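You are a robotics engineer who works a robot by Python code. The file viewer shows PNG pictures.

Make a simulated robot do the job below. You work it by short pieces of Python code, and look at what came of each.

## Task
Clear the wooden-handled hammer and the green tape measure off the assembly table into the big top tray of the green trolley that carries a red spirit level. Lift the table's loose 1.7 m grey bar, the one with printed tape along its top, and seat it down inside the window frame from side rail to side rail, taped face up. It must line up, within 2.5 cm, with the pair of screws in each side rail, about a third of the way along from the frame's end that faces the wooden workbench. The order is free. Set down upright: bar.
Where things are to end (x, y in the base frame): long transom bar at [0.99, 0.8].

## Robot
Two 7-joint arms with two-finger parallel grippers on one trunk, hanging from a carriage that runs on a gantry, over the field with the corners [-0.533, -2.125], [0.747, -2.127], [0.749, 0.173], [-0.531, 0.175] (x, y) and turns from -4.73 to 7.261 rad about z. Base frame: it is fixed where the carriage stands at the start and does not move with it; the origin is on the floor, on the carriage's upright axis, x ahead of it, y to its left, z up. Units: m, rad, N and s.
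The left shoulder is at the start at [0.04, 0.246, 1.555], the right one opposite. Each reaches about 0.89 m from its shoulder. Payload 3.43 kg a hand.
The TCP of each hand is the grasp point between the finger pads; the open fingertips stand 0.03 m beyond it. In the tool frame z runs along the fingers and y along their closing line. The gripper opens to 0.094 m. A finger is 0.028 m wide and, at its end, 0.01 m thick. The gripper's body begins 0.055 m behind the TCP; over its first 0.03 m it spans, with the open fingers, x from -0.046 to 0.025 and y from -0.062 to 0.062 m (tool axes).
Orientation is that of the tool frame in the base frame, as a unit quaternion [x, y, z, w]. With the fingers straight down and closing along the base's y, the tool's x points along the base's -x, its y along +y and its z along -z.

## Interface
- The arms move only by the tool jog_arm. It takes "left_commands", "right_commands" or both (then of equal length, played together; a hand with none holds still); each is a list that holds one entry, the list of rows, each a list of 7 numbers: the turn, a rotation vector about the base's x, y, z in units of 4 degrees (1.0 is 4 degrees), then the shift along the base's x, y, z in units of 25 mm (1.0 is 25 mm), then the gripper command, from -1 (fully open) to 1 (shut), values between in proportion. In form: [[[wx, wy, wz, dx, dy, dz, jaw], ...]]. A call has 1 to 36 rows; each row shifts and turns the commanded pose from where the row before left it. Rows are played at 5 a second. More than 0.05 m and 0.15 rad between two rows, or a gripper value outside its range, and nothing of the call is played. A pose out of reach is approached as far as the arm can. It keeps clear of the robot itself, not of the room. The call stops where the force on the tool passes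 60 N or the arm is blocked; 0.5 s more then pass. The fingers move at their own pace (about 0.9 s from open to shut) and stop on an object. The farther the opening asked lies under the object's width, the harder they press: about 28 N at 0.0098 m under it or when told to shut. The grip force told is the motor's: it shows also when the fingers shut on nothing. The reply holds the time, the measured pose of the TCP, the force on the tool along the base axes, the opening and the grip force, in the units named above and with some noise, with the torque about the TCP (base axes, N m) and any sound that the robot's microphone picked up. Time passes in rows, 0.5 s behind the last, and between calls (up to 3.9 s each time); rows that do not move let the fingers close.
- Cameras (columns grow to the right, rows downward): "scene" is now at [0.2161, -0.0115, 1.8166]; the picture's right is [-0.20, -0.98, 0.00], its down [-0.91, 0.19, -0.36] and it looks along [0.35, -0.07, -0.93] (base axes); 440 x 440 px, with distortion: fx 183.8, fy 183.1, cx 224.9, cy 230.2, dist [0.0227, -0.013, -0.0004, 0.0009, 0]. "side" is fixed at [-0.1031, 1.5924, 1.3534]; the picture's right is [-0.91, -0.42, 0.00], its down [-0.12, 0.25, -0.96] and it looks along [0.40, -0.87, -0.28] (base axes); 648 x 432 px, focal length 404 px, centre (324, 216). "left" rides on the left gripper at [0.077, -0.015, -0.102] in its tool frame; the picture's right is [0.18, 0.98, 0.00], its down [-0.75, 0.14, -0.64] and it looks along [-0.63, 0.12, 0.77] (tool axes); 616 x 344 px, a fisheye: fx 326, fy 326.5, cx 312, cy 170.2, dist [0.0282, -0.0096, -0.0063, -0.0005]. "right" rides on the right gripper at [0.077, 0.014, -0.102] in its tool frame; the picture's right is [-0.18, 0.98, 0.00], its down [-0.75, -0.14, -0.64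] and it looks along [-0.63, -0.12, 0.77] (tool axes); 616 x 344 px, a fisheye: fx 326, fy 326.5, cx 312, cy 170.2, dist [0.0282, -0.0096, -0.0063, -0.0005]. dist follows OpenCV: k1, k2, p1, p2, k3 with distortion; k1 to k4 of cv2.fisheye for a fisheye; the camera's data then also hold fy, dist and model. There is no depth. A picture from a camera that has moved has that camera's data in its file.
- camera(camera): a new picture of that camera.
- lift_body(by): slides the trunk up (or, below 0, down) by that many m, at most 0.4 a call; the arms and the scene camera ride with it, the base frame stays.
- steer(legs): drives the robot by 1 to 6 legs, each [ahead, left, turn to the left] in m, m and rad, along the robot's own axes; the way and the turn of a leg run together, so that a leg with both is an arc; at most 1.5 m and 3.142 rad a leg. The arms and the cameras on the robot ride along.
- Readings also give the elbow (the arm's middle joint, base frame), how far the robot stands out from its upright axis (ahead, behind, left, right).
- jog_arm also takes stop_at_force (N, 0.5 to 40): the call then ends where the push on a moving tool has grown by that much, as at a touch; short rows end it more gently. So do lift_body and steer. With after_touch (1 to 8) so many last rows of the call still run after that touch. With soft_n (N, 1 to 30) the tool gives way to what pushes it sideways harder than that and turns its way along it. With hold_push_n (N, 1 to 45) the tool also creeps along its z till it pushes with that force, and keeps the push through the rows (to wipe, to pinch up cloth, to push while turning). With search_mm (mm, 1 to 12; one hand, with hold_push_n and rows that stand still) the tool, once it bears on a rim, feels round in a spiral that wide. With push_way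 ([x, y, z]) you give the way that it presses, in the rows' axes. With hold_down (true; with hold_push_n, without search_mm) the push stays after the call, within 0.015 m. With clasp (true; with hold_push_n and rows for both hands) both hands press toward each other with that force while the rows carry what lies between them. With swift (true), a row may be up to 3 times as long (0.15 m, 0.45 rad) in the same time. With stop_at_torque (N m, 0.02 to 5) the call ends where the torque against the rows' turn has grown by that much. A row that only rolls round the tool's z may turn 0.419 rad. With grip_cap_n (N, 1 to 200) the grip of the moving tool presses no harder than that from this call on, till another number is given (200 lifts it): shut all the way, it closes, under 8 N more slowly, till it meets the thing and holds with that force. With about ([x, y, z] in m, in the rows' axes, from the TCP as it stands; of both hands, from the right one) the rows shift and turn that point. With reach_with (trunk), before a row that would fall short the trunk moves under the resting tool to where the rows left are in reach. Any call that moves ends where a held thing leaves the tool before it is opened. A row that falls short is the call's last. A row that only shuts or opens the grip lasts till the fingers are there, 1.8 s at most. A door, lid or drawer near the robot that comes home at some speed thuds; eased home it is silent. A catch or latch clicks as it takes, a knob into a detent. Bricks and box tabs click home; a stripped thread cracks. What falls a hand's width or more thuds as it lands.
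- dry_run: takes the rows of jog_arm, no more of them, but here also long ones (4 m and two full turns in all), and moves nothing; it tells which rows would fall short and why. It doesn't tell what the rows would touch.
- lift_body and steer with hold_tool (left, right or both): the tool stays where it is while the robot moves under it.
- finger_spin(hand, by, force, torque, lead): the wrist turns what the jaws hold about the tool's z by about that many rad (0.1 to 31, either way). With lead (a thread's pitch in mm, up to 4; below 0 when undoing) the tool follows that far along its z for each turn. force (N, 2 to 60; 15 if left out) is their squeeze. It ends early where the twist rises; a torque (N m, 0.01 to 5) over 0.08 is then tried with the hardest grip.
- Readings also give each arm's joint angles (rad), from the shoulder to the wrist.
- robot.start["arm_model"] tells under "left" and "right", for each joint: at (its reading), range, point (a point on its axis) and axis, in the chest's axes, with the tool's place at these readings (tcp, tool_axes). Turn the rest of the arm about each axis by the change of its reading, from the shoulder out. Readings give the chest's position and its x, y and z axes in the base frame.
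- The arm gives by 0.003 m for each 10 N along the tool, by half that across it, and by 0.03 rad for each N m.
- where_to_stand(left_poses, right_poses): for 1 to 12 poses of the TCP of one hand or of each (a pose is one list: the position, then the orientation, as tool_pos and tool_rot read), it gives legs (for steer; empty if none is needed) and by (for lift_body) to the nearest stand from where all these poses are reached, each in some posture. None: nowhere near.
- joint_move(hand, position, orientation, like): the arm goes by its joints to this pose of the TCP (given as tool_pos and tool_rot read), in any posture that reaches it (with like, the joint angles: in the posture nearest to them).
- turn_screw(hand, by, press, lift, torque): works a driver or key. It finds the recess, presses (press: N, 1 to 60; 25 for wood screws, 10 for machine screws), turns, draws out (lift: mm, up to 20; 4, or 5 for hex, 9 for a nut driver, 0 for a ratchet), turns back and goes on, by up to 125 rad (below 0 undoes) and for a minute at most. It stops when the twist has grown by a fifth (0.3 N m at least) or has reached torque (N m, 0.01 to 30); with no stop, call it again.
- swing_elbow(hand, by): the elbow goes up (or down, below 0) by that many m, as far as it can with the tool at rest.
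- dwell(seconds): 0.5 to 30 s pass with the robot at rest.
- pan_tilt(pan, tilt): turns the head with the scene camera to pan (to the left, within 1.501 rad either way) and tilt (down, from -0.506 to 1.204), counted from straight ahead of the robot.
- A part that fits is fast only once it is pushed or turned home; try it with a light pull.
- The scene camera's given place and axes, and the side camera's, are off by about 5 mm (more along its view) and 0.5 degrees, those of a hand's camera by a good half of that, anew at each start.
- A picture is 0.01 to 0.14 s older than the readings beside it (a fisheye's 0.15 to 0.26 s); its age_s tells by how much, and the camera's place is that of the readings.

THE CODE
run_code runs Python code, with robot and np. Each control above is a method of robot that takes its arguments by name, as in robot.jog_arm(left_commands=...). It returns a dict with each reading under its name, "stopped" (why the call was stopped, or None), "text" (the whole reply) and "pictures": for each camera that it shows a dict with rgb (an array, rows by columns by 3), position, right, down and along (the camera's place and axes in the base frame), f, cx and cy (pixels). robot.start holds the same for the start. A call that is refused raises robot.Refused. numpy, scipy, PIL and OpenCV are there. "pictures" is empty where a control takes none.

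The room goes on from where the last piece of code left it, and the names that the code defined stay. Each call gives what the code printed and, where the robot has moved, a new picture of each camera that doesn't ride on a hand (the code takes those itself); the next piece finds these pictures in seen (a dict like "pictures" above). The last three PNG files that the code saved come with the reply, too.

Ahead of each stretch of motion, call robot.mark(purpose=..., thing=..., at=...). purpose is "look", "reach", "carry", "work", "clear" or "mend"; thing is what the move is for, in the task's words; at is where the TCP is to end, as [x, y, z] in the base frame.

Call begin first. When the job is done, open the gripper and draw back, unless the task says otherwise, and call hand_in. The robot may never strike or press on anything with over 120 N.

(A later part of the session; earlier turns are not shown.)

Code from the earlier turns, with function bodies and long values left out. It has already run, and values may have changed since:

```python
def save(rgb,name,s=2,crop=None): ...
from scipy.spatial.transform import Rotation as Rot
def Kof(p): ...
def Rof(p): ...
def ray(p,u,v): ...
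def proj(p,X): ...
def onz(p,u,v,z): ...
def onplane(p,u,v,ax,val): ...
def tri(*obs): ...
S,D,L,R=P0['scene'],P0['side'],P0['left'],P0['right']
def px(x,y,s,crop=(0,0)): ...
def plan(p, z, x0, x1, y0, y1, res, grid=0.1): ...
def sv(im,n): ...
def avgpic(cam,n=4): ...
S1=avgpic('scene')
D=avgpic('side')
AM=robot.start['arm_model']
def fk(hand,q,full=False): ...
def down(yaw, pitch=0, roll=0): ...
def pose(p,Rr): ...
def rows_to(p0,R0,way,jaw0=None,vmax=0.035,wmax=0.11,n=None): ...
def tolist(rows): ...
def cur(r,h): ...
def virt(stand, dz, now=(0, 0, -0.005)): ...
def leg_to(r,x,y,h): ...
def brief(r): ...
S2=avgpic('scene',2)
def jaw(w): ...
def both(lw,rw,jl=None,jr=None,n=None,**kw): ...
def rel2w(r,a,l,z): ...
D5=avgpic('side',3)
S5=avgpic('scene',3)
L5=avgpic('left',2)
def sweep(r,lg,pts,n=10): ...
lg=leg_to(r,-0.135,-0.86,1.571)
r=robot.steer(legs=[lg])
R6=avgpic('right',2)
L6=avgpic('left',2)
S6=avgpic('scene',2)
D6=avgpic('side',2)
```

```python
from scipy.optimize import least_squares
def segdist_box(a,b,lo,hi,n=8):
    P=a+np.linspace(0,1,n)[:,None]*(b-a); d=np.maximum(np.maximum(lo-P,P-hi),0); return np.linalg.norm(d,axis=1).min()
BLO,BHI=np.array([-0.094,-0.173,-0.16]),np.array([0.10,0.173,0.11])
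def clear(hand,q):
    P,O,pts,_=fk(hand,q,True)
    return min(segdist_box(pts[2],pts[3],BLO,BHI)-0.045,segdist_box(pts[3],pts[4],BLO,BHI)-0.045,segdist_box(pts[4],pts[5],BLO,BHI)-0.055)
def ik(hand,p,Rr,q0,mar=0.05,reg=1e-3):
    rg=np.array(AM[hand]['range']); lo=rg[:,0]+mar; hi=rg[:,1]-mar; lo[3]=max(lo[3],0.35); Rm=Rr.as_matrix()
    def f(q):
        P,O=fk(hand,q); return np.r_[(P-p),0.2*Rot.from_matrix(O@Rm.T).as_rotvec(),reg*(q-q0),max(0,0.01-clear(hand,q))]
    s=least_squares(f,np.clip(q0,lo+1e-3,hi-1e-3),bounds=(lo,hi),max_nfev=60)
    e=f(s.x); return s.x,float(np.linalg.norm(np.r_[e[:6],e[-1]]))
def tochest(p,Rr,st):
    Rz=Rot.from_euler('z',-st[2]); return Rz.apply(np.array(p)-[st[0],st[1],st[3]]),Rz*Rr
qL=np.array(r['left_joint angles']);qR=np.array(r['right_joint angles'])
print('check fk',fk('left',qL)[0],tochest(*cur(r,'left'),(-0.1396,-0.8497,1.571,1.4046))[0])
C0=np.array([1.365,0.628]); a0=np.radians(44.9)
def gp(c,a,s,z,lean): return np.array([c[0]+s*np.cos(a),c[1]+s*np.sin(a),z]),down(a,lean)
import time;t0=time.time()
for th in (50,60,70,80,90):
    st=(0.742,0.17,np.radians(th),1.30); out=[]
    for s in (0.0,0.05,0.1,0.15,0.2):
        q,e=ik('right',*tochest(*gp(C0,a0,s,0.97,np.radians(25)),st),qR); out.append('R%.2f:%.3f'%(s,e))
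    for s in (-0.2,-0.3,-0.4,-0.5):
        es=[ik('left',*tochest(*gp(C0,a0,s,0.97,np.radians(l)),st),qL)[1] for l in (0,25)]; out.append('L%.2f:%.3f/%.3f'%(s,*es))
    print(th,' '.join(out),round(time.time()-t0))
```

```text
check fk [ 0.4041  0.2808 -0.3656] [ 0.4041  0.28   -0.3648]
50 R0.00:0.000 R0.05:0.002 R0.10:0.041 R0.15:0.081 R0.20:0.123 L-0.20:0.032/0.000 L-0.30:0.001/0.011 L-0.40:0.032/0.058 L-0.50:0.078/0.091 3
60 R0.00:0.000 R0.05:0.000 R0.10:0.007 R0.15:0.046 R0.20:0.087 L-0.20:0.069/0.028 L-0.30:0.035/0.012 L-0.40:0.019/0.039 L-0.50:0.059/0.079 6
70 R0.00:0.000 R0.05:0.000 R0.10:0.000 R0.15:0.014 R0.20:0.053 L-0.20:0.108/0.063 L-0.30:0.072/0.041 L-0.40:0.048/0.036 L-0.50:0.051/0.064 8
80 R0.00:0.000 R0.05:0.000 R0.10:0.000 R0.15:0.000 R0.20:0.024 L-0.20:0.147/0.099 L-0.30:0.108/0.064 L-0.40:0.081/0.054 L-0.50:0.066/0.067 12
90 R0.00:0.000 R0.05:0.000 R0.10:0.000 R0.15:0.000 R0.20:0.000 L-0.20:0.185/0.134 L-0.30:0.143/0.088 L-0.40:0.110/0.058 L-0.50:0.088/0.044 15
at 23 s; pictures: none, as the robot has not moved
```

```python
t0=time.time()
qs=[qL,np.array([0.9,-0.3,-1.0,1.2,0,-0.8,0.5]),np.array([1.3,-0.3,-1.5,1.2,-0.8,-0.3,0.5])]
for zc in (1.25,1.33,1.42):
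  for th in (45,55,65):
    st=(0.745,0.173,np.radians(th),zc); out=[]
    for s in (0.05,0.1):
        es=[ik('right',*tochest(*gp(C0,a0,s,0.975,np.radians(l)),st),qR,mar=0.02)[1] for l in (25,35)]; out.append('R%.2f:%.3f/%.3f'%(s,*es))
    for s in (-0.15,-0.25,-0.35):
        es=[min(ik('left',*tochest(*gp(C0,a0,s,0.975,np.radians(l)),st),q0,mar=0.02)[1] for q0 in qs[:2]) for l in (0,15,30)]; out.append('L%.2f:%.3f/%.3f/%.3f'%(s,*es))
    print(zc,th,' '.join(out),round(time.time()-t0))
```

```text
1.25 45 R0.05:0.007/0.000 R0.10:0.046/0.027 L-0.15:0.027/0.005/0.000 L-0.25:0.000/0.000/0.000 L-0.35:0.024/0.018/0.000 5
1.25 55 R0.05:0.000/0.000 R0.10:0.012/0.000 L-0.15:0.064/0.037/0.013 L-0.25:0.025/0.007/0.001 L-0.35:0.004/0.020/0.000 10
1.25 65 R0.05:0.000/0.000 R0.10:0.000/0.000 L-0.15:0.102/0.075/0.048 L-0.25:0.062/0.042/0.026 L-0.35:0.034/0.024/0.018 16
1.33 45 R0.05:0.020/0.002 R0.10:0.060/0.043 L-0.15:0.025/0.007/0.000 L-0.25:0.000/0.000/0.000 L-0.35:0.009/0.000/0.000 22
1.33 55 R0.05:0.000/0.000 R0.10:0.025/0.007 L-0.15:0.069/0.037/0.014 L-0.25:0.028/0.009/0.002 L-0.35:0.005/0.007/0.001 28
1.33 65 R0.05:0.000/0.000 R0.10:0.000/0.000 L-0.15:0.105/0.076/0.047 L-0.25:0.064/0.041/0.021 L-0.35:0.035/0.023/0.016 34
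1.42 45 R0.05:0.045/0.030 R0.10:0.085/0.071 L-0.15:0.030/0.012/0.000 L-0.25:0.007/0.000/0.000 L-0.35:0.000/0.000/0.000 41
1.42 55 R0.05:0.011/0.000 R0.10:0.050/0.035 L-0.15:0.073/0.043/0.021 L-0.25:0.036/0.015/0.004 L-0.35:0.011/0.005/0.000 47
1.42 65 R0.05:0.000/0.000 R0.10:0.016/0.000 L-0.15:0.112/0.081/0.055 L-0.25:0.069/0.040/0.020 L-0.35:0.038/0.021/0.012 54
at 23 s; pictures: none, as the robot has not moved
```

```python
butt=onplane(S5,*px(318,400,7,(210,270)),1,0.383); print('butt',butt)
tipa=tri((D5,*px(190,568,9,(280,160))),(L5,*px(565,355,5,(0,170)))); tipb=tri((D5,*px(232,601,9,(280,160))),(L5,*px(568,253,5,(0,170)))); print(tipa,tipb)
print('handle root',onplane(D5,*px(305,515,9,(280,160)),1,0.383),onplane(D5,*px(375,410,9,(280,160)),1,0.383))
yawT=0.965
f=virt((-0.1396,-0.8495,1.57),-0.10,now=(-0.1396,-0.8495,1.57))
lw=[(*f([-0.39,-0.45,0.68],down(yawT)),1)]; rw=[(*f([-0.14,-0.41,0.70],down(yawT,np.radians(25))),1)]
cm=both(lw,rw,1,1); print(robot.dry_run(**cm)['text'])
```

```text
butt [0.3691 0.383  1.1347]
(array([0.5137, 0.4429, 0.9543]), [0.0016, 0.0016]) (array([0.4944, 0.4442, 0.9431]), [0.0031, 0.0031])
handle root [0.4961 0.383  0.9629] [0.4661 0.383  1.008 ]
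every row is in reach
at 23 s; pictures: scene, side
```

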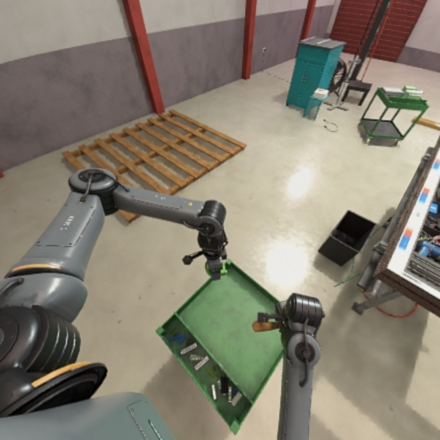

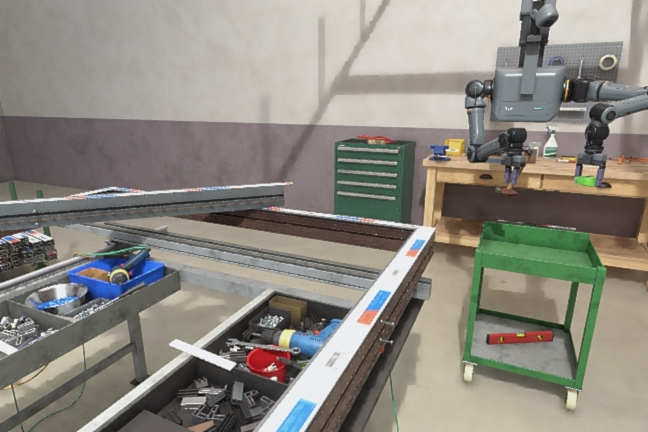

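```python
def go(cm,**kw):
    global r
    t=robot.dry_run(**cm)['text']
    if not t.startswith('every row is in reach'):
        print('NOT RUN:',t); return False
    r=robot.jog_arm(**cm,**kw); return True
robot.mark(purpose='carry',thing='green tape measure and wooden-handled hammer',at=[-0.39,-0.45,0.666])
r=robot.lift_body(by=-0.10); print(r['stopped'],r['chest position'])
lw=[([-0.393,-0.45,0.78],down(yawT),1),([-0.39,-0.45,0.68],down(yawT),1)]
rw=[([-0.137,-0.405,0.79],down(yawT,np.radians(22)),1),([-0.14,-0.40,0.708],down(yawT,np.radians(30)),1)]
go(both(lw,rw,1,1,vmax=0.028)); brief(r)
R7=avgpic('right',1); L7=avgpic('left',1); D7=avgpic('side',2)
save(L7['rgb'],'l.png',1.5);save(R7['rgb'],'r.png',1.5);save(D7['rgb'],'a.png',6,(460,170,630,300))
```

```text
None [-0.1406, -0.8487, 1.305]
stopped None
t 27.7
left_tool_pos [-0.3896, -0.4512, 0.68]
left_tool_rot [-0.463, 0.887, -0.001, 0.0]
left_ft_force [0.1, -0.2, -1.5]
left_ft_torque [0.0, 0.03, 0.05]
left_grip_width 0.0754
left_grip_force 28.3
left_joint angles [0.993, 0.635, -1.902, 1.372, -0.812, -0.321, 1.653]
left_elbow [-0.5634, -0.5701, 1.1395]
right_tool_pos [-0.1394, -0.3993, 0.7077]
right_tool_rot [-0.447, 0.856, 0.119, 0.229]
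right_ft_force [1.1, 0.3, -4.2]
right_ft_torque [-0.09, 0.08, -0.02]
right_grip_width 0.0235
right_grip_force 28.2
right_joint angles [0.464, 0.056, -1.309, 1.138, 0.194, -1.363, 1.658]
right_elbow [0.0975, -0.65, 1.0064]
robot x, y, heading [-0.1396, -0.8497, 1.57]
chest position [-0.1409, -0.8497, 1.3055]
at 28 s; pictures: scene, side, l.png, r.png, a.png
```

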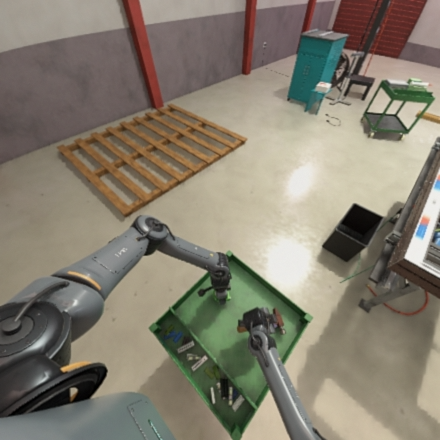

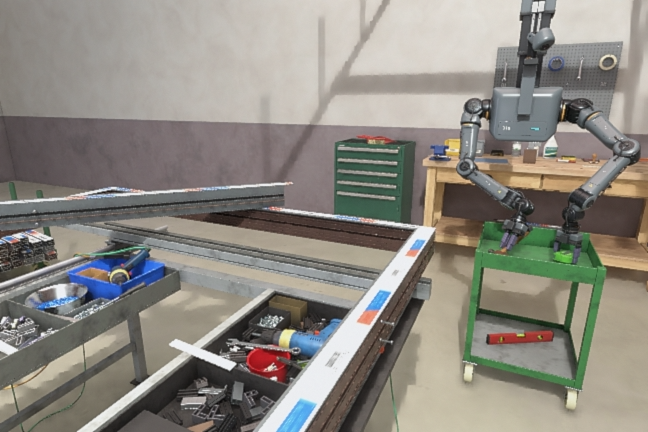

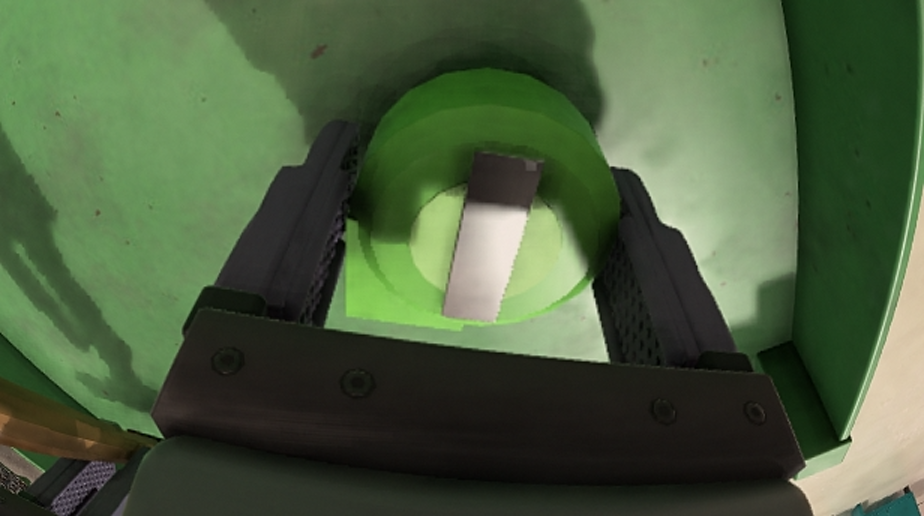

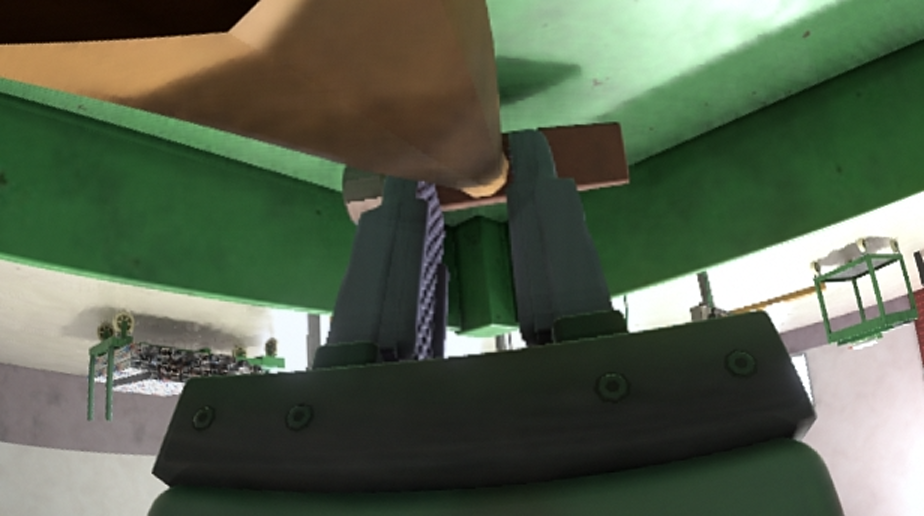

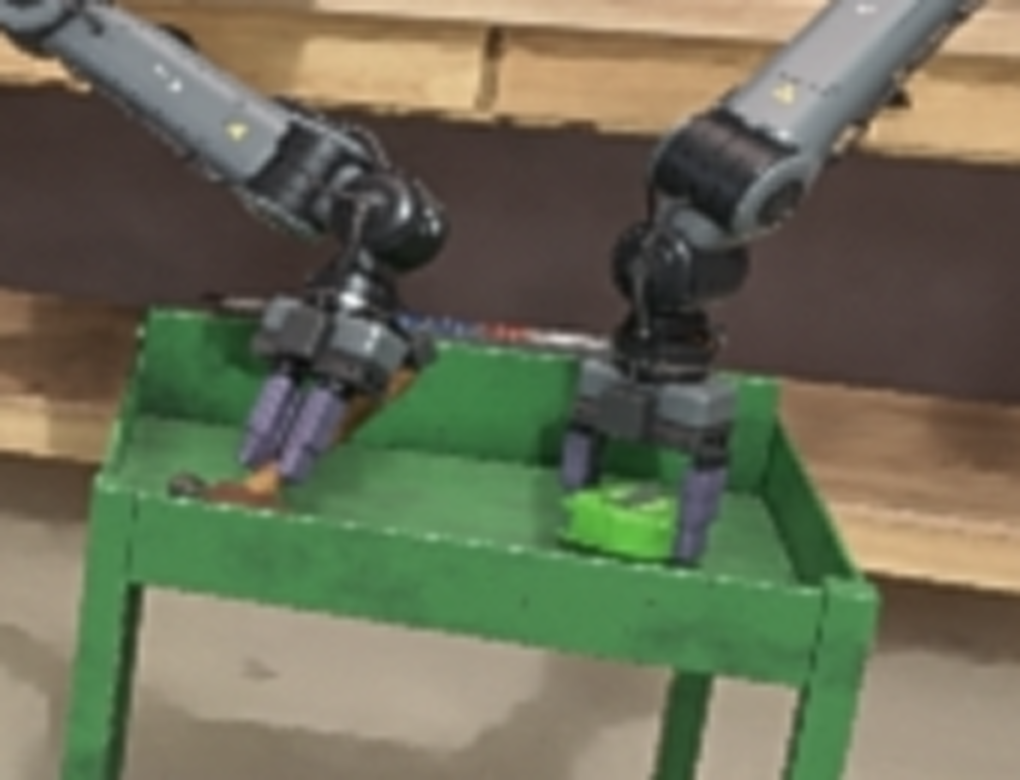

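```python
u=np.array([np.cos(yawT),np.sin(yawT)])
def row(d,j,w=(0,0,0)): return [float(np.degrees(x)/4) for x in w]+[float(x/0.025) for x in d]+[float(j)]
lr=[];rr=[]
for k in range(6):
    lr.append(row([0,0,-0.001],1)); b=0.0 if k<2 else 0.002; rr.append(row([-b*u[0],-b*u[1],-0.005],1))
for k in range(8):
    lr.append(row([0,0,-0.0025],1)); b=0.0005 if k<3 else 0; rr.append(row([-b*u[0],-b*u[1],-0.0025],1))
go(dict(left_commands=tolist(lr),right_commands=tolist(rr)),stop_at_force=6); brief(r)
R7=avgpic('right',1); L7=avgpic('left',1); D7=avgpic('side',2)
save(L7['rgb'],'l.png',1.5);save(R7['rgb'],'r.png',1.5);save(D7['rgb'],'a.png',6,(460,170,630,300))
```

```text
stopped stopped in row 11 (left hand): the force on the tool changed by as much as was asked; the commanded pose now lies on the row's line, as far along as the tool got
t 30.5
left_tool_pos [-0.39, -0.4491, 0.6664]
left_tool_rot [-0.463, 0.887, -0.001, 0.0]
left_ft_force [0.8, -0.2, -2.4]
left_ft_torque [-0.01, -0.02, 0.0]
left_grip_width 0.0754
left_grip_force 27.8
left_joint angles [0.969, 0.613, -1.902, 1.319, -0.787, -0.309, 1.63]
left_elbow [-0.5549, -0.5706, 1.1305]
right_tool_pos [-0.1444, -0.4079, 0.6719]
right_tool_rot [-0.447, 0.856, 0.119, 0.231]
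right_ft_force [-0.2, 0.3, -3.6]
right_ft_torque [-0.05, 0.09, 0.01]
right_grip_width 0.0235
right_grip_force 27.8
right_joint angles [0.45, -0.014, -1.339, 0.97, 0.213, -1.26, 1.681]
right_elbow [0.0698, -0.656, 1.0056]
robot x, y, heading [-0.1396, -0.8497, 1.57]
chest position [-0.1409, -0.8497, 1.3054]
at 30 s; pictures: scene, side, l.png, r.png, a.png
```

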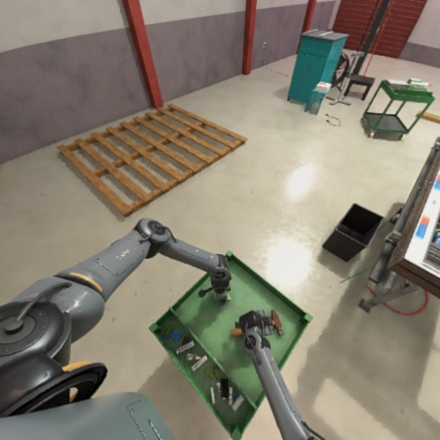

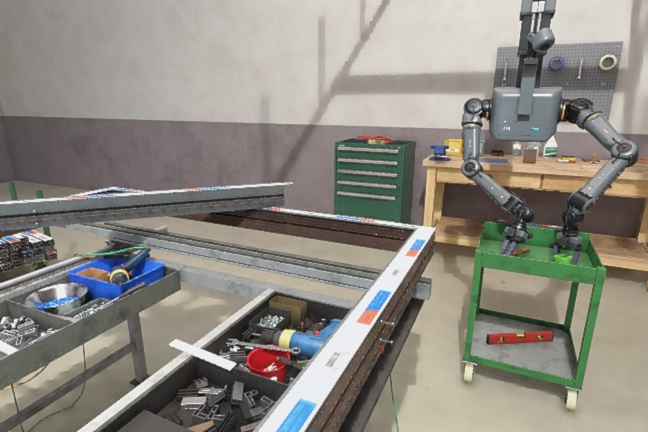

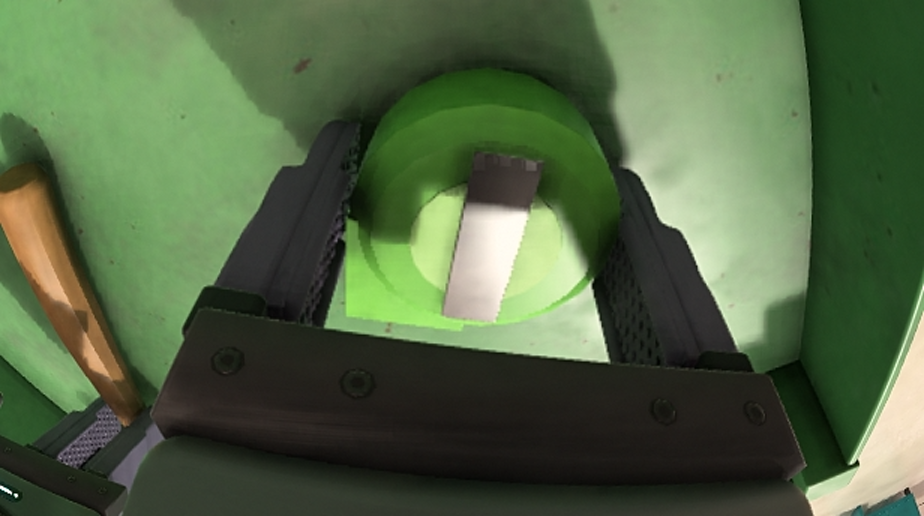

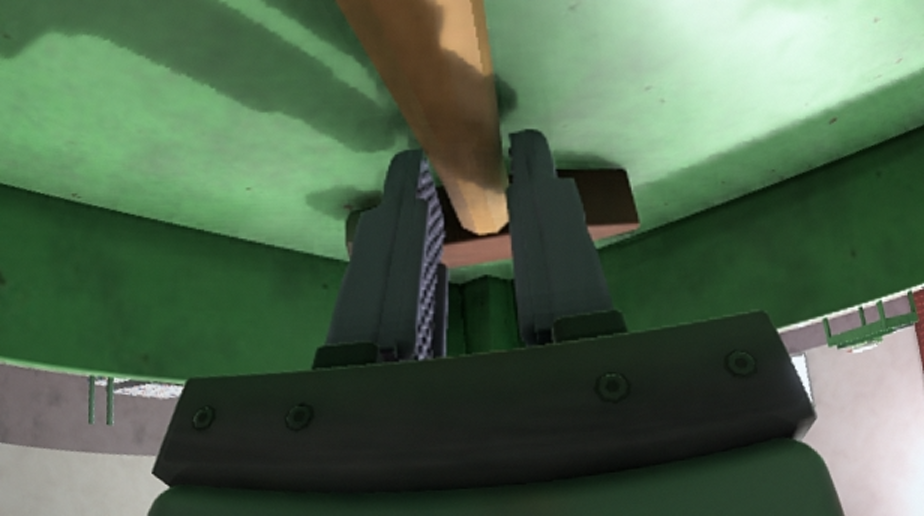

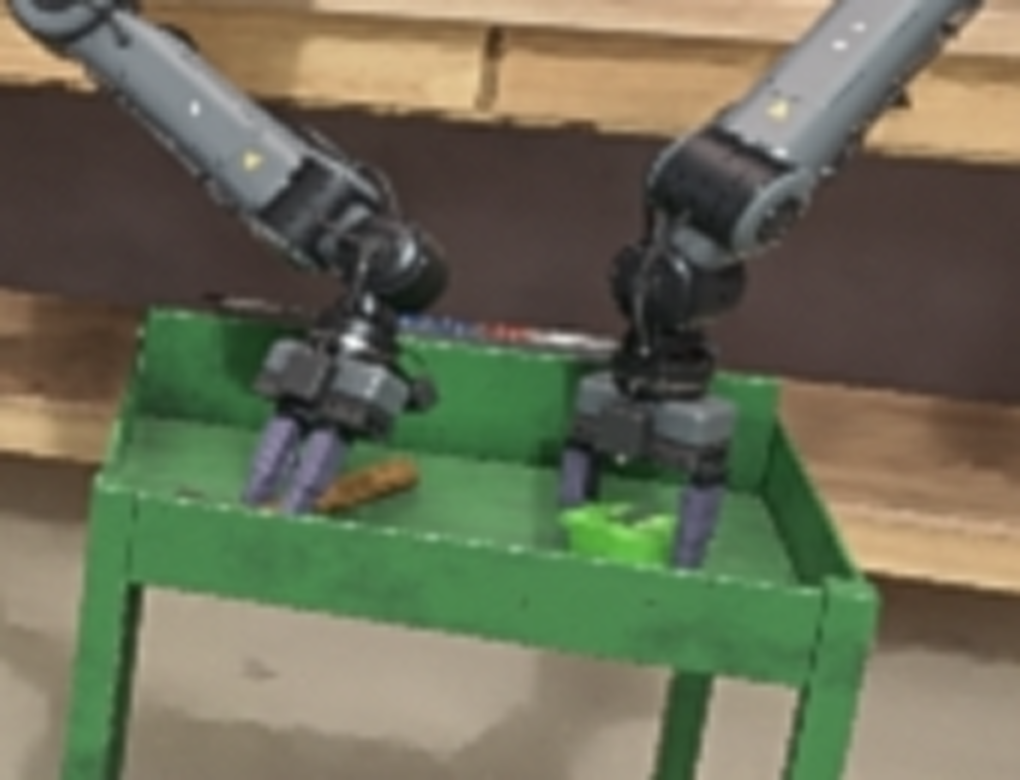

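```python
now=tuple(r['robot x, y, heading'])
def chain(th0,sR,sL,lR,lL,mid=((1.08,0.70),15),thf=90,hov=0.10,show=True):
    f0=virt((0.745,0.173,np.radians(th0)),0,now); f1=virt((0.745,0.173,np.radians(thf)),0,now); out={}
    for h,s,l in (('left',sL,lL),('right',sR,lR)):
        l=np.radians(l); p,Rr=cur(r,h)
        W=[(p+[0,0,0.13],Rr),f0(*gp(C0,a0,s,0.975+hov,l)),f0(*gp(C0,a0,s,0.975,l)),f0(*gp(C0,a0,s,1.025,l)),
           f0(*gp(np.array(mid[0]),np.radians(mid[1]),s,1.025,l)),f1(*gp(np.array(mid[0]),np.radians(mid[1]),s,1.025,l)),
           f1(*gp((0.99,0.8),0,s,1.0,l)),f1(*gp((0.99,0.8),0,s,0.885,l))]
        ns=[1,8,2,1,5,5,3,2]; rows=[]
        for (p1,R1),n in zip(W,ns):
            rows+=[row((p1-p)/n,-1,(R1*Rr.inv()).as_rotvec()/n)]*n; p,Rr=p1,R1
        out[h+'_commands']=tolist(rows)
    return robot.dry_run(**out)['text']
for a in [(50,0.06,-0.27,30,20),(50,0.06,-0.27,30,10),(48,0.05,-0.27,30,10),(52,0.08,-0.27,30,25),(55,0.09,-0.30,30,25)]:
    print(a,chain(*a),'\n')
```

```text
(50, 0.06, -0.27, 30, 20) left hand would fall short: row 9, 10, 11 (row 9: the arm would meet the other arm; short by 0.023 m and 0.035 rad; another posture of the arm reaches the last pose; with reach_with the robot looks for a place from which the rows are in reach)
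right hand would fall short: row 11, 21, 22, 23, 24 (row 11: the arm would meet the other arm; short by 0.039 m and 0.0 rad; another posture of the arm reaches the last pose; with reach_with the robot looks for a place from which the rows are in reach) 

(50, 0.06, -0.27, 30, 10) left hand would fall short: row 11 (row 11: the arm would meet the other arm; short by 0.03 m and 0.0 rad; another posture of the arm reaches the last pose; with reach_with the robot looks for a place from which the rows are in reach)
right hand would fall short: row 21, 22, 23, 24 (row 21: joint 6 at its end (1 is at the shoulder); short by 0.043 m and 0.07 rad; another posture of the arm reaches the last pose; with reach_with the robot looks for a place from which the rows are in reach) 

(48, 0.05, -0.27, 30, 10) left hand would fall short: row 11 (row 11: the arm would meet the other arm; short by 0.03 m and 0.0 rad; another posture of the arm reaches the last pose; with reach_with the robot looks for a place from which the rows are in reach)
right hand would fall short: row 21, 22, 23, 24, 25 (row 21: joint 6 at its end (1 is at the shoulder); short by 0.082 m and 0.122 rad; another posture of the arm reaches the last pose; with reach_with the robot looks for a place from which the rows are in reach) 

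(52, 0.08, -0.27, 30, 25) left hand would fall short: row 9, 10 (row 9: joint 5, 7 at its end (1 is at the shoulder); short by 0.02 m and 0.035 rad; another posture of the arm reaches the last pose; with reach_with the robot looks for a place from which the rows are in reach)
right hand would fall short: row 10, 11 (row 10: the arm would meet the other arm; short by 0.017 m and 0.0 rad; another posture of the arm reaches the last pose; with reach_with the robot looks for a place from which the rows are in reach) 

(55, 0.09, -0.3, 30, 25) left hand would fall short: row 8, 9, 10, 11, 12, 13 (row 8: joint 5, 7 at its end (1 is at the shoulder); short by 0.042 m and 0.052 rad; another posture of the arm reaches the last pose; with reach_with the robot looks for a place from which the rows are in reach)
right hand would fall short: row 11 (row 11: the arm would meet the other arm; short by 0.01 m and 0.0 rad; another posture of the arm reaches the last pose; with reach_with the robot looks for a place from which the rows are in reach)
at 30 s; pictures: scene, side
```

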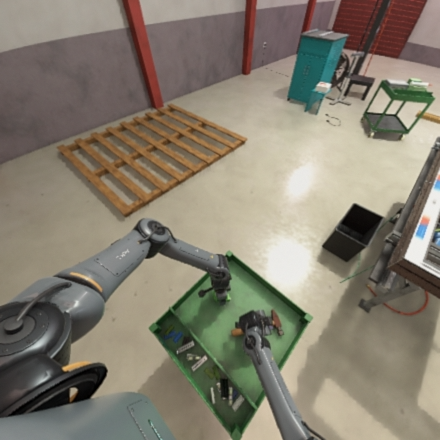

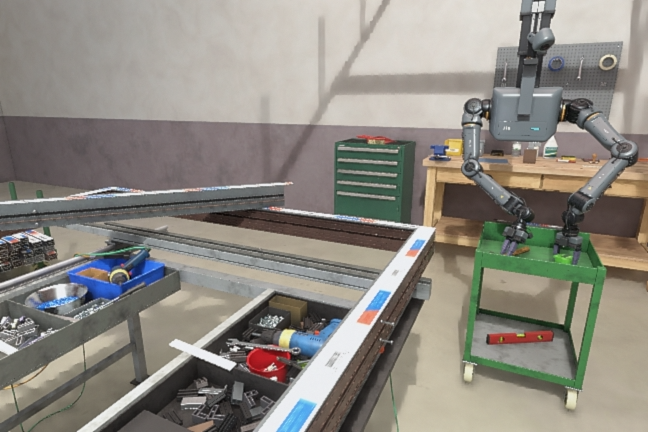

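```python
t0=time.time()
qd=np.array([0.2,-0.2,-1.3,1.6,0,-1.5,0.5])
for zc in (1.42,1.47,1.52):
  for th in (85,95,105):
    st=(0.745,0.173,np.radians(th),zc); out=[]
    for s in (0.1,0.15):
        es=[ik('right',*tochest(*gp(C0,a0,s,0.975,np.radians(l)),st),qR,mar=0.02)[1] for l in (20,30)]; out.append('R%.2f:%.3f/%.3f'%(s,*es))
    for s in (-0.5,-0.6,-0.7):
        es=[ik('left',*tochest(*gp(C0,a0,s,0.975,np.radians(l)),st),qd,mar=0.02)[1] for l in (0,20)]; out.append('L%.2f:%.3f/%.3f'%(s,*es))
    print(zc,th,' '.join(out),round(time.time()-t0))
```

```text
1.42 85 R0.10:0.000/0.000 R0.15:0.008/0.000 L-0.50:0.041/0.023 L-0.60:0.013/0.005 L-0.70:0.000/0.000 3
1.42 95 R0.10:0.000/0.000 R0.15:0.000/0.000 L-0.50:0.047/0.028 L-0.60:0.016/0.007 L-0.70:0.000/0.000 6
1.42 105 R0.10:0.000/0.000 R0.15:0.000/0.000 L-0.50:0.050/0.032 L-0.60:0.017/0.008 L-0.70:0.000/0.000 9
1.47 85 R0.10:0.000/0.000 R0.15:0.025/0.008 L-0.50:0.039/0.021 L-0.60:0.010/0.005 L-0.70:0.000/0.000 11
1.47 95 R0.10:0.000/0.000 R0.15:0.005/0.000 L-0.50:0.045/0.027 L-0.60:0.013/0.007 L-0.70:0.000/0.000 14
1.47 105 R0.10:0.000/0.000 R0.15:0.000/0.000 L-0.50:0.049/0.030 L-0.60:0.014/0.007 L-0.70:0.000/0.000 17
1.52 85 R0.10:0.008/0.000 R0.15:0.046/0.031 L-0.50:0.040/0.022 L-0.60:0.010/0.005 L-0.70:0.000/0.002 20
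1.52 95 R0.10:0.000/0.000 R0.15:0.025/0.010 L-0.50:0.046/0.027 L-0.60:0.013/0.005 L-0.70:0.000/0.001 22
1.52 105 R0.10:0.000/0.000 R0.15:0.012/0.000 L-0.50:0.049/0.030 L-0.60:0.014/0.003 L-0.70:0.000/0.000 25
at 30 s; pictures: none, as the robot has not moved
```

```python
def barpath(t,sR,sL):
    # bar pose (centre, angle) along the carry, t 0..1: right grip point goes straight, angle turns evenly
    pR0=C0+sR*np.array([np.cos(a0),np.sin(a0)]); pR1=np.array([0.99+sR,0.8]); a=a0*(1-t)
    pR=pR0+(pR1-pR0)*t; return pR-sR*np.array([np.cos(a),np.sin(a)]),a
def chain2(th0,zc,sR,sL,lR,lL,hov=0.06,up=0.05,zf=1.30):
    f0=virt((0.745,0.173,np.radians(th0)),zc-1.305,now); f1=virt((0.745,0.173,np.radians(th0)),zf-1.305,now); out={}
    for h,s,l in (('left',sL,lL),('right',sR,lR)):
        l=np.radians(l); p,Rr=cur(r,h)
        W=[(p+[0,0,0.06],Rr),f0(*gp(C0,a0,s,0.975+hov,l)),f0(*gp(C0,a0,s,0.975,l)),f0(*gp(C0,a0,s,0.975+up,l))]
        W+=[f0(*gp(*barpath(t,sR,sL),s,0.975+up,l)) for t in np.linspace(0,1,11)[1:]]
        W+=[f1(*gp((0.99,0.8),0,s,0.885,l))]
        ns=[1,14,2,2]+[1]*10+[2]; rows=[]
        for (p1,R1),n in zip(W,ns):
            rows+=[row((p1-p)/n,-1,(R1*Rr.inv()).as_rotvec()/n)]*n; p,Rr=p1,R1
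        out[h+'_commands']=tolist(rows)
    return robot.dry_run(**out)['text']
for a in [(92,1.45,0.13,-0.70,28,0),(92,1.45,0.13,-0.70,28,15),(92,1.48,0.11,-0.70,28,0),(92,1.42,0.13,-0.72,25,0),(92,1.48,0.11,-0.72,28,-15)]:
    print(a,chain2(*a),'\n')
```

```text
(92, 1.45, 0.13, -0.7, 28, 0) left hand would fall short: row 22, 23, 24, 25, 26, 27, 28, 29, 30, 31 (row 22: the arm would meet the robot's body; short by 0.055 m and 0.035 rad; another posture of the arm reaches the last pose; with reach_with the robot looks for a place from which the rows are in reach) 

(92, 1.45, 0.13, -0.7, 28, 15) left hand would fall short: row 23 (row 23: the arm would meet the robot's body; short by 0.052 m and 0.035 rad; another posture of the arm reaches the last pose; with reach_with the robot looks for a place from which the rows are in reach) 

(92, 1.48, 0.11, -0.7, 28, 0) every row is in reach 

(92, 1.42, 0.13, -0.72, 25, 0) left hand would fall short: row 14, 15, 19, 20, 22, 23, 24, 25, 26, 27, 28, 29, 30, 31 (row 14: joint 6 at its end (1 is at the shoulder); short by 0.013 m and 0.0 rad; another posture of the arm reaches the last pose; with reach_with the robot looks for a place from which the rows are in reach) 

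(92, 1.48, 0.11, -0.72, 28, -15) left hand would fall short: row 14, 15, 20, 21, 22, 23, 24, 25, 26, 27, 28, 29, 30, 31 (row 14: joint 6 at its end (1 is at the shoulder); short by 0.012 m and 0.0 rad; another posture of the arm reaches the last pose; with reach_with the robot looks for a place from which the rows are in reach)
at 30 s; pictures: scene, side
```

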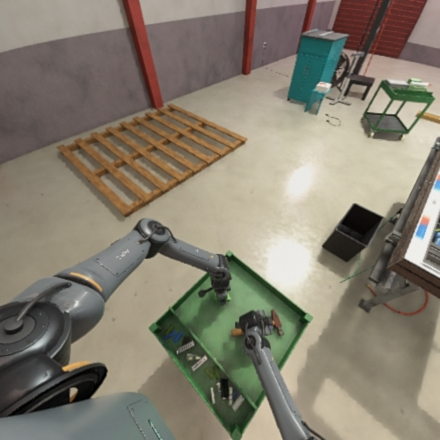

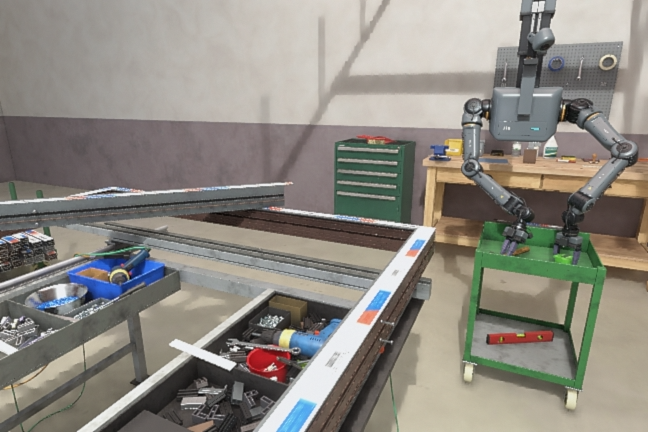

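```python
for a in [(92,1.48,0.14,-0.70,28,10),(92,1.48,0.12,-0.66,28,10),(92,1.50,0.12,-0.70,28,10),(92,1.50,0.11,-0.70,25,0),(95,1.49,0.14,-0.69,28,10),(95,1.49,0.16,-0.69,28,10),(92,1.49,0.12,-0.73,28,10),(92,1.49,0.12,-0.68,28,20),(89,1.49,0.11,-0.69,28,10),(95,1.49,0.12,-0.69,28,0)]:
    print(a,chain2(*a),'\n')
```

```text
(92, 1.48, 0.14, -0.7, 28, 10) left hand would fall short: row 24 (row 24: the arm would meet the robot's body; short by 0.087 m and 0.07 rad; another posture of the arm reaches the last pose; with reach_with the robot looks for a place from which the rows are in reach) 

(92, 1.48, 0.12, -0.66, 28, 10) left hand would fall short: row 24 (row 24: the arm would meet the robot's body; short by 0.074 m and 0.07 rad; another posture of the arm reaches the last pose; with reach_with the robot looks for a place from which the rows are in reach) 

(92, 1.5, 0.12, -0.7, 28, 10) left hand would fall short: row 24 (row 24: the arm would meet the robot's body; short by 0.078 m and 0.07 rad; another posture of the arm reaches the last pose; with reach_with the robot looks for a place from which the rows are in reach) 

(92, 1.5, 0.11, -0.7, 25, 0) every row is in reach 

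(95, 1.49, 0.14, -0.69, 28, 10) left hand would fall short: row 24, 29 (row 24: the arm would meet the robot's body; short by 0.076 m and 0.07 rad; another posture of the arm reaches the last pose; with reach_with the robot looks for a place from which the rows are in reach) 

(95, 1.49, 0.16, -0.69, 28, 10) left hand would fall short: row 24, 29 (row 24: the arm would meet the robot's body; short by 0.078 m and 0.07 rad; another posture of the arm reaches the last pose; with reach_with the robot looks for a place from which the rows are in reach)
right hand would fall short: row 17 (row 17: the arm is stretched; short by 0.01 m and 0.0 rad; another posture of the arm reaches the last pose; with reach_with the robot looks for a place from which the rows are in reach) 

(92, 1.49, 0.12, -0.73, 28, 10) left hand would fall short: row 23, 29 (row 23: the arm would meet the robot's body; short by 0.009 m and 0.0 rad; another posture of the arm reaches the last pose; with reach_with the robot looks for a place from which the rows are in reach) 

(92, 1.49, 0.12, -0.68, 28, 20) left hand would fall short: row 29 (row 29: joint 3 at its end (1 is at the shoulder); short by 0.01 m and 0.0 rad; another posture of the arm reaches the last pose; with reach_with the robot looks for a place from which the rows are in reach) 

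(89, 1.49, 0.11, -0.69, 28, 10) left hand would fall short: row 24 (row 24: the arm would meet the robot's body; short by 0.066 m and 0.052 rad; another posture of the arm reaches the last pose; with reach_with the robot looks for a place from which the rows are in reach) 

(95, 1.49, 0.12, -0.69, 28, 0) every row is in reach
at 30 s; pictures: scene, side
```

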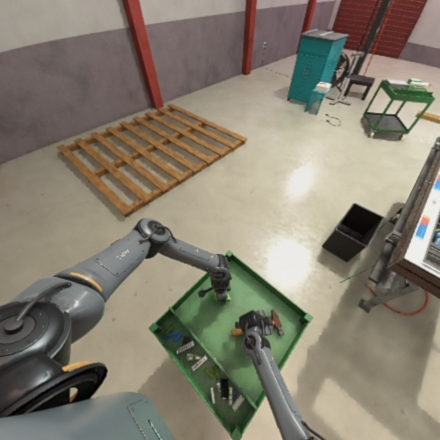

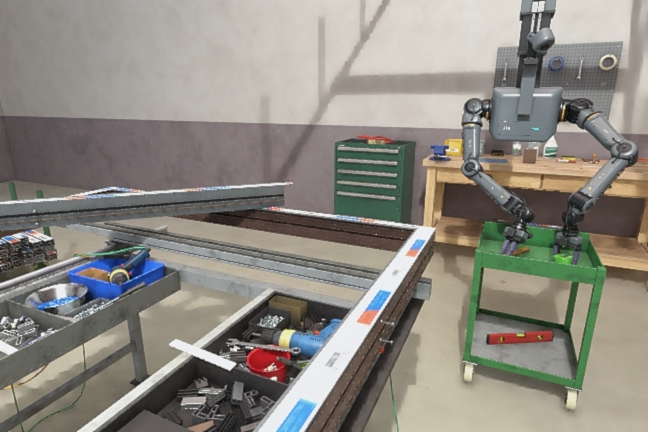

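```python
TH=np.radians(93); sR,sL,lR,lL=0.12,-0.69,np.radians(27),0.0
f0=virt((0.745,0.173,TH),1.49-1.305,tuple(r['robot x, y, heading']))
pl,Rl=cur(r,'left'); pr,Rr_=cur(r,'right')
tl=f0(*gp(C0,a0,sL,1.055,lL)); tr=f0(*gp(C0,a0,sR,1.055,lR)); print(tl[0],tr[0])
lw=[(pl+[0,0,0.07],Rl,-1),(pl+[0.03,-0.03,0.15],Rl,-1),(np.array([-0.20,-0.66,0.86]),down(0.85),-1),(*tl,-1)]
rw=[(pr+[0,0,0.07],Rr_,jaw(0.06)),(pr+[0.03,0,0.15],Rr_,jaw(0.06)),(np.array([0.15,-0.38,0.87]),down(0.85,lR),-0.7),(*tr,-1)]
n=27
lr=[row([0,0,0],-1)]*3+rows_to(pl,Rl,lw,-1,n=n); rr=[row([0,0,0],jaw(0.06))]*3+rows_to(pr,Rr_,rw,jaw(0.06),n=n)
print(np.linalg.norm(np.array(lr)[:,3:6],axis=1).max()*0.025,np.linalg.norm(np.array(rr)[:,3:6],axis=1).max()*0.025)
cm=dict(left_commands=tolist(lr),right_commands=tolist(rr)); print(robot.dry_run(**cm)['text'])
```

```text
[-0.0102 -0.8887  0.87  ] [ 0.5931 -0.3482  0.87  ]
0.03638008105140149 0.04633348057074792
left hand would fall short: row 20, 21, 22, 23, 24, 25, 26, 27, 28 (row 20: joint 5, 7 at its end (1 is at the shoulder); short by 0.02 m and 0.0 rad; another posture of the arm reaches the last pose; with reach_with the robot looks for a place from which the rows are in reach)
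at 30 s; pictures: scene, side
```

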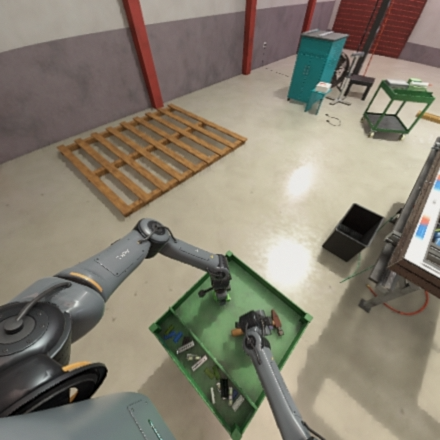

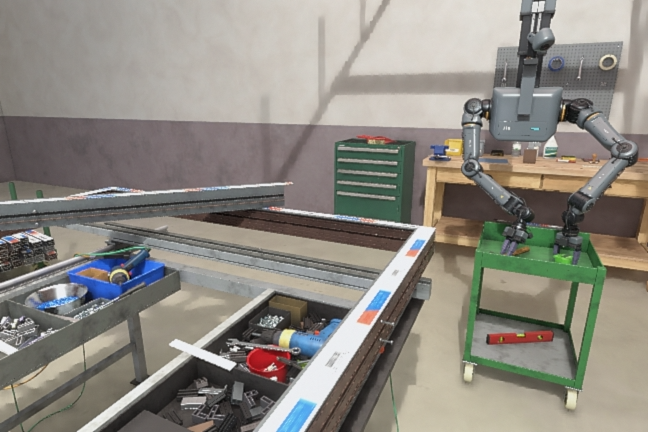

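```python
lw=[(*tl,-1)]; rw=[(pr+[0.12,0,0.07],Rr_,-0.5),(*tr,-1)]
n=23
lr=rows_to(pl,Rl,lw,-1,n=n); rr=rows_to(pr,Rr_,rw,jaw(0.06),n=n)
print(np.linalg.norm(np.array(lr)[:,3:6],axis=1).max()*0.025,np.linalg.norm(np.array(rr)[:,3:6],axis=1).max()*0.025)
cm=dict(left_commands=tolist(lr),right_commands=tolist(rr)); print(robot.dry_run(**cm)['text'])
```

```text
0.03345365820083024 0.04354213311150854
left hand would fall short: row 16, 17, 18, 19, 20, 21, 23 (row 16: joint 5, 7 at its end (1 is at the shoulder); short by 0.033 m and 0.017 rad; another posture of the arm reaches the last pose; with reach_with the robot looks for a place from which the rows are in reach)
at 30 s; pictures: scene, side
```

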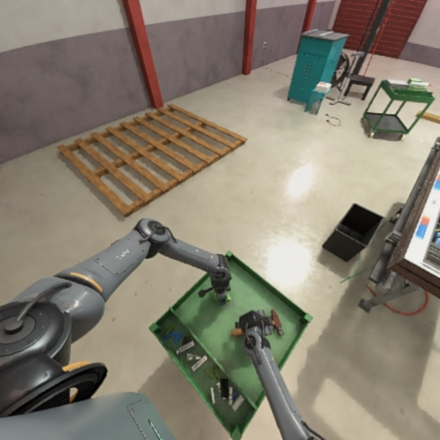

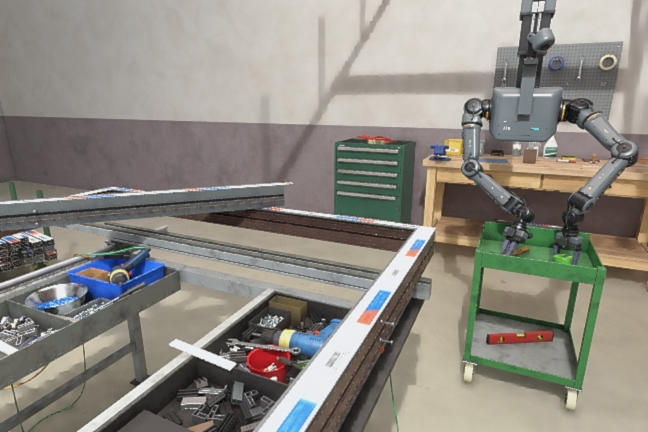

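```python
def tryl(W,n=22,extra=True):
    lr=rows_to(pl,Rl,W,-1,n=n)
    if extra: lr+=[row([0,0,-0.04],-1)]*2+[row([0,0,0.025],-1)]*2
    return robot.dry_run(left_commands=tolist(lr))['text'][:170]
x0_,y0_=r['robot x, y, heading'][:2]
def RW(a,l,z): return np.array([x0_-l,y0_+a,z])
print(tl[0]-RW(0,0,0))
for nm,W in dict(
  low=[(RW(0.15,0.05,0.70),down(0.8),-1),(RW(0.0,-0.08,0.76),down(0.75),-1),(*tl,-1)],
  lowin=[(RW(0.08,0.15,0.70),down(0.8),-1),(RW(-0.03,-0.02,0.76),down(0.75),-1),(*tl,-1)],
  front=[(RW(0.28,0.0,0.76),down(0.8),-1),(RW(0.12,-0.12,0.83),down(0.75),-1),(*tl,-1)],
  yaw=[(RW(0.17,0.05,0.76),down(0.4),-1),(RW(0.03,-0.08,0.84),down(0.3),-1),(*tl,-1)],
  inner=[(RW(0.1,0.18,0.78),down(0.8),-1),(RW(-0.03,0.02,0.84),down(0.75),-1),(*tl,-1)],
  high=[(RW(0.3,0.15,0.90),down(0.8),-1),(RW(0.12,0.0,0.9),down(0.6),-1),(*tl,-1)],
  lean=[(RW(0.17,0.05,0.76),down(0.8,0,0.3),-1),(RW(0.03,-0.08,0.84),down(0.75,0,0.3),-1),(*tl,-1)],
  lean2=[(RW(0.17,0.05,0.76),down(0.8,0,-0.3),-1),(RW(0.03,-0.08,0.84),down(0.75,0,-0.3),-1),(*tl,-1)],
  ).items(): print(nm,tryl(W))
for q0 in (qd,np.array(r['left_joint angles'])):
    q,e=ik('left',*tochest(*gp(C0,a0,sL,1.055,0),(0.745,0.173,TH,1.49)),q0); print(q,e,fk('left',q,True)[2][3])
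```

```text
[ 0.1294 -0.039   0.87  ]
low every row is in reach
lowin every row is in reach
front left hand would fall short: row 6, 7, 8, 9, 10, 11, 12, 13, 14, 15 (row 6: the arm would meet the other arm; short by 0.035 m and 0.017 rad; another posture of the arm re
yaw every row is in reach
inner every row is in reach
high left hand would fall short: row 15, 16, 17, 18, 19, 20, 21 (row 15: joint 5, 7 at its end (1 is at the shoulder); short by 0.039 m and 0.017 rad; another posture of the a
lean left hand would fall short: row 17 (row 17: joint 6 at its end (1 is at the shoulder); short by 0.035 m and 0.0 rad; another posture of the arm reaches the last pose; wit
lean2 left hand would fall short: row 18, 19, 20, 21, 22 (row 18: the arm would meet the robot's body; short by 0.011 m and 0.035 rad; another posture of the arm reaches the la
[ 0.0212 -0.0121 -1.807   1.9109  0.0692 -1.9184  0.9024] 5.65773526727838e-06 [ 0.0399  0.2117 -0.3385]
[ 0.7767 -0.3514 -2.0179  1.8861 -1.4161 -0.716   2.952 ] 0.059531767912469606 [ 0.2465  0.103  -0.2294]
at 30 s; pictures: scene, side
```

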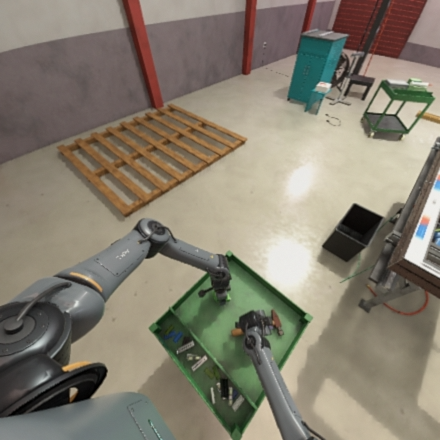

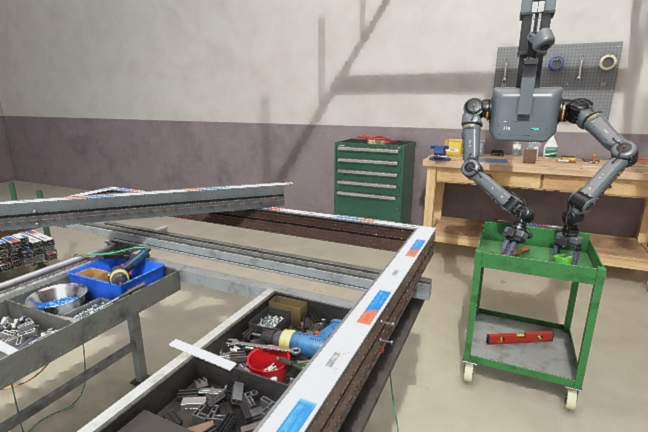

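```python
robot.mark(purpose='clear',thing='green tape measure and wooden-handled hammer',at=[-0.39,-0.45,0.85])
r=robot.jog_arm(left_commands=tolist([row([0,0,0],-1)]*2),right_commands=tolist([row([0,0,0],jaw(0.06))]*2))
print(r['stopped'],r['left_grip_width'],r['right_grip_width'])
if r['left_grip_width']>0.085 and r['right_grip_width']>0.045:
    r=robot.lift_body(by=0.185)
brief(r)
S8=avgpic('scene',2); save(S8['rgb'],'a.png',5,(140,230,330,440))
```

```text
None 0.094 0.0597
stopped None
t 34.3
left_tool_pos [-0.3893, -0.4492, 0.8506]
left_tool_rot [-0.463, 0.887, -0.001, 0.0]
left_ft_force [0.7, 0.4, -0.8]
left_ft_torque [-0.01, 0.01, -0.02]
left_grip_width 0.094
left_grip_force 0.0
left_joint angles [0.969, 0.613, -1.901, 1.318, -0.789, -0.307, 1.628]
left_elbow [-0.5542, -0.5715, 1.3138]
right_tool_pos [-0.1448, -0.4082, 0.8565]
right_tool_rot [-0.447, 0.856, 0.119, 0.231]
right_ft_force [1.3, 0.1, 0.7]
right_ft_torque [0.03, -0.01, 0.01]
right_grip_width 0.0597
right_grip_force 0.1
right_joint angles [0.449, -0.012, -1.339, 0.974, 0.216, -1.262, 1.677]
right_elbow [0.072, -0.6536, 1.1867]
robot x, y, heading [-0.1396, -0.8497, 1.57]
chest position [-0.1406, -0.8496, 1.489]
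at 34 s; pictures: scene, side, a.png
```

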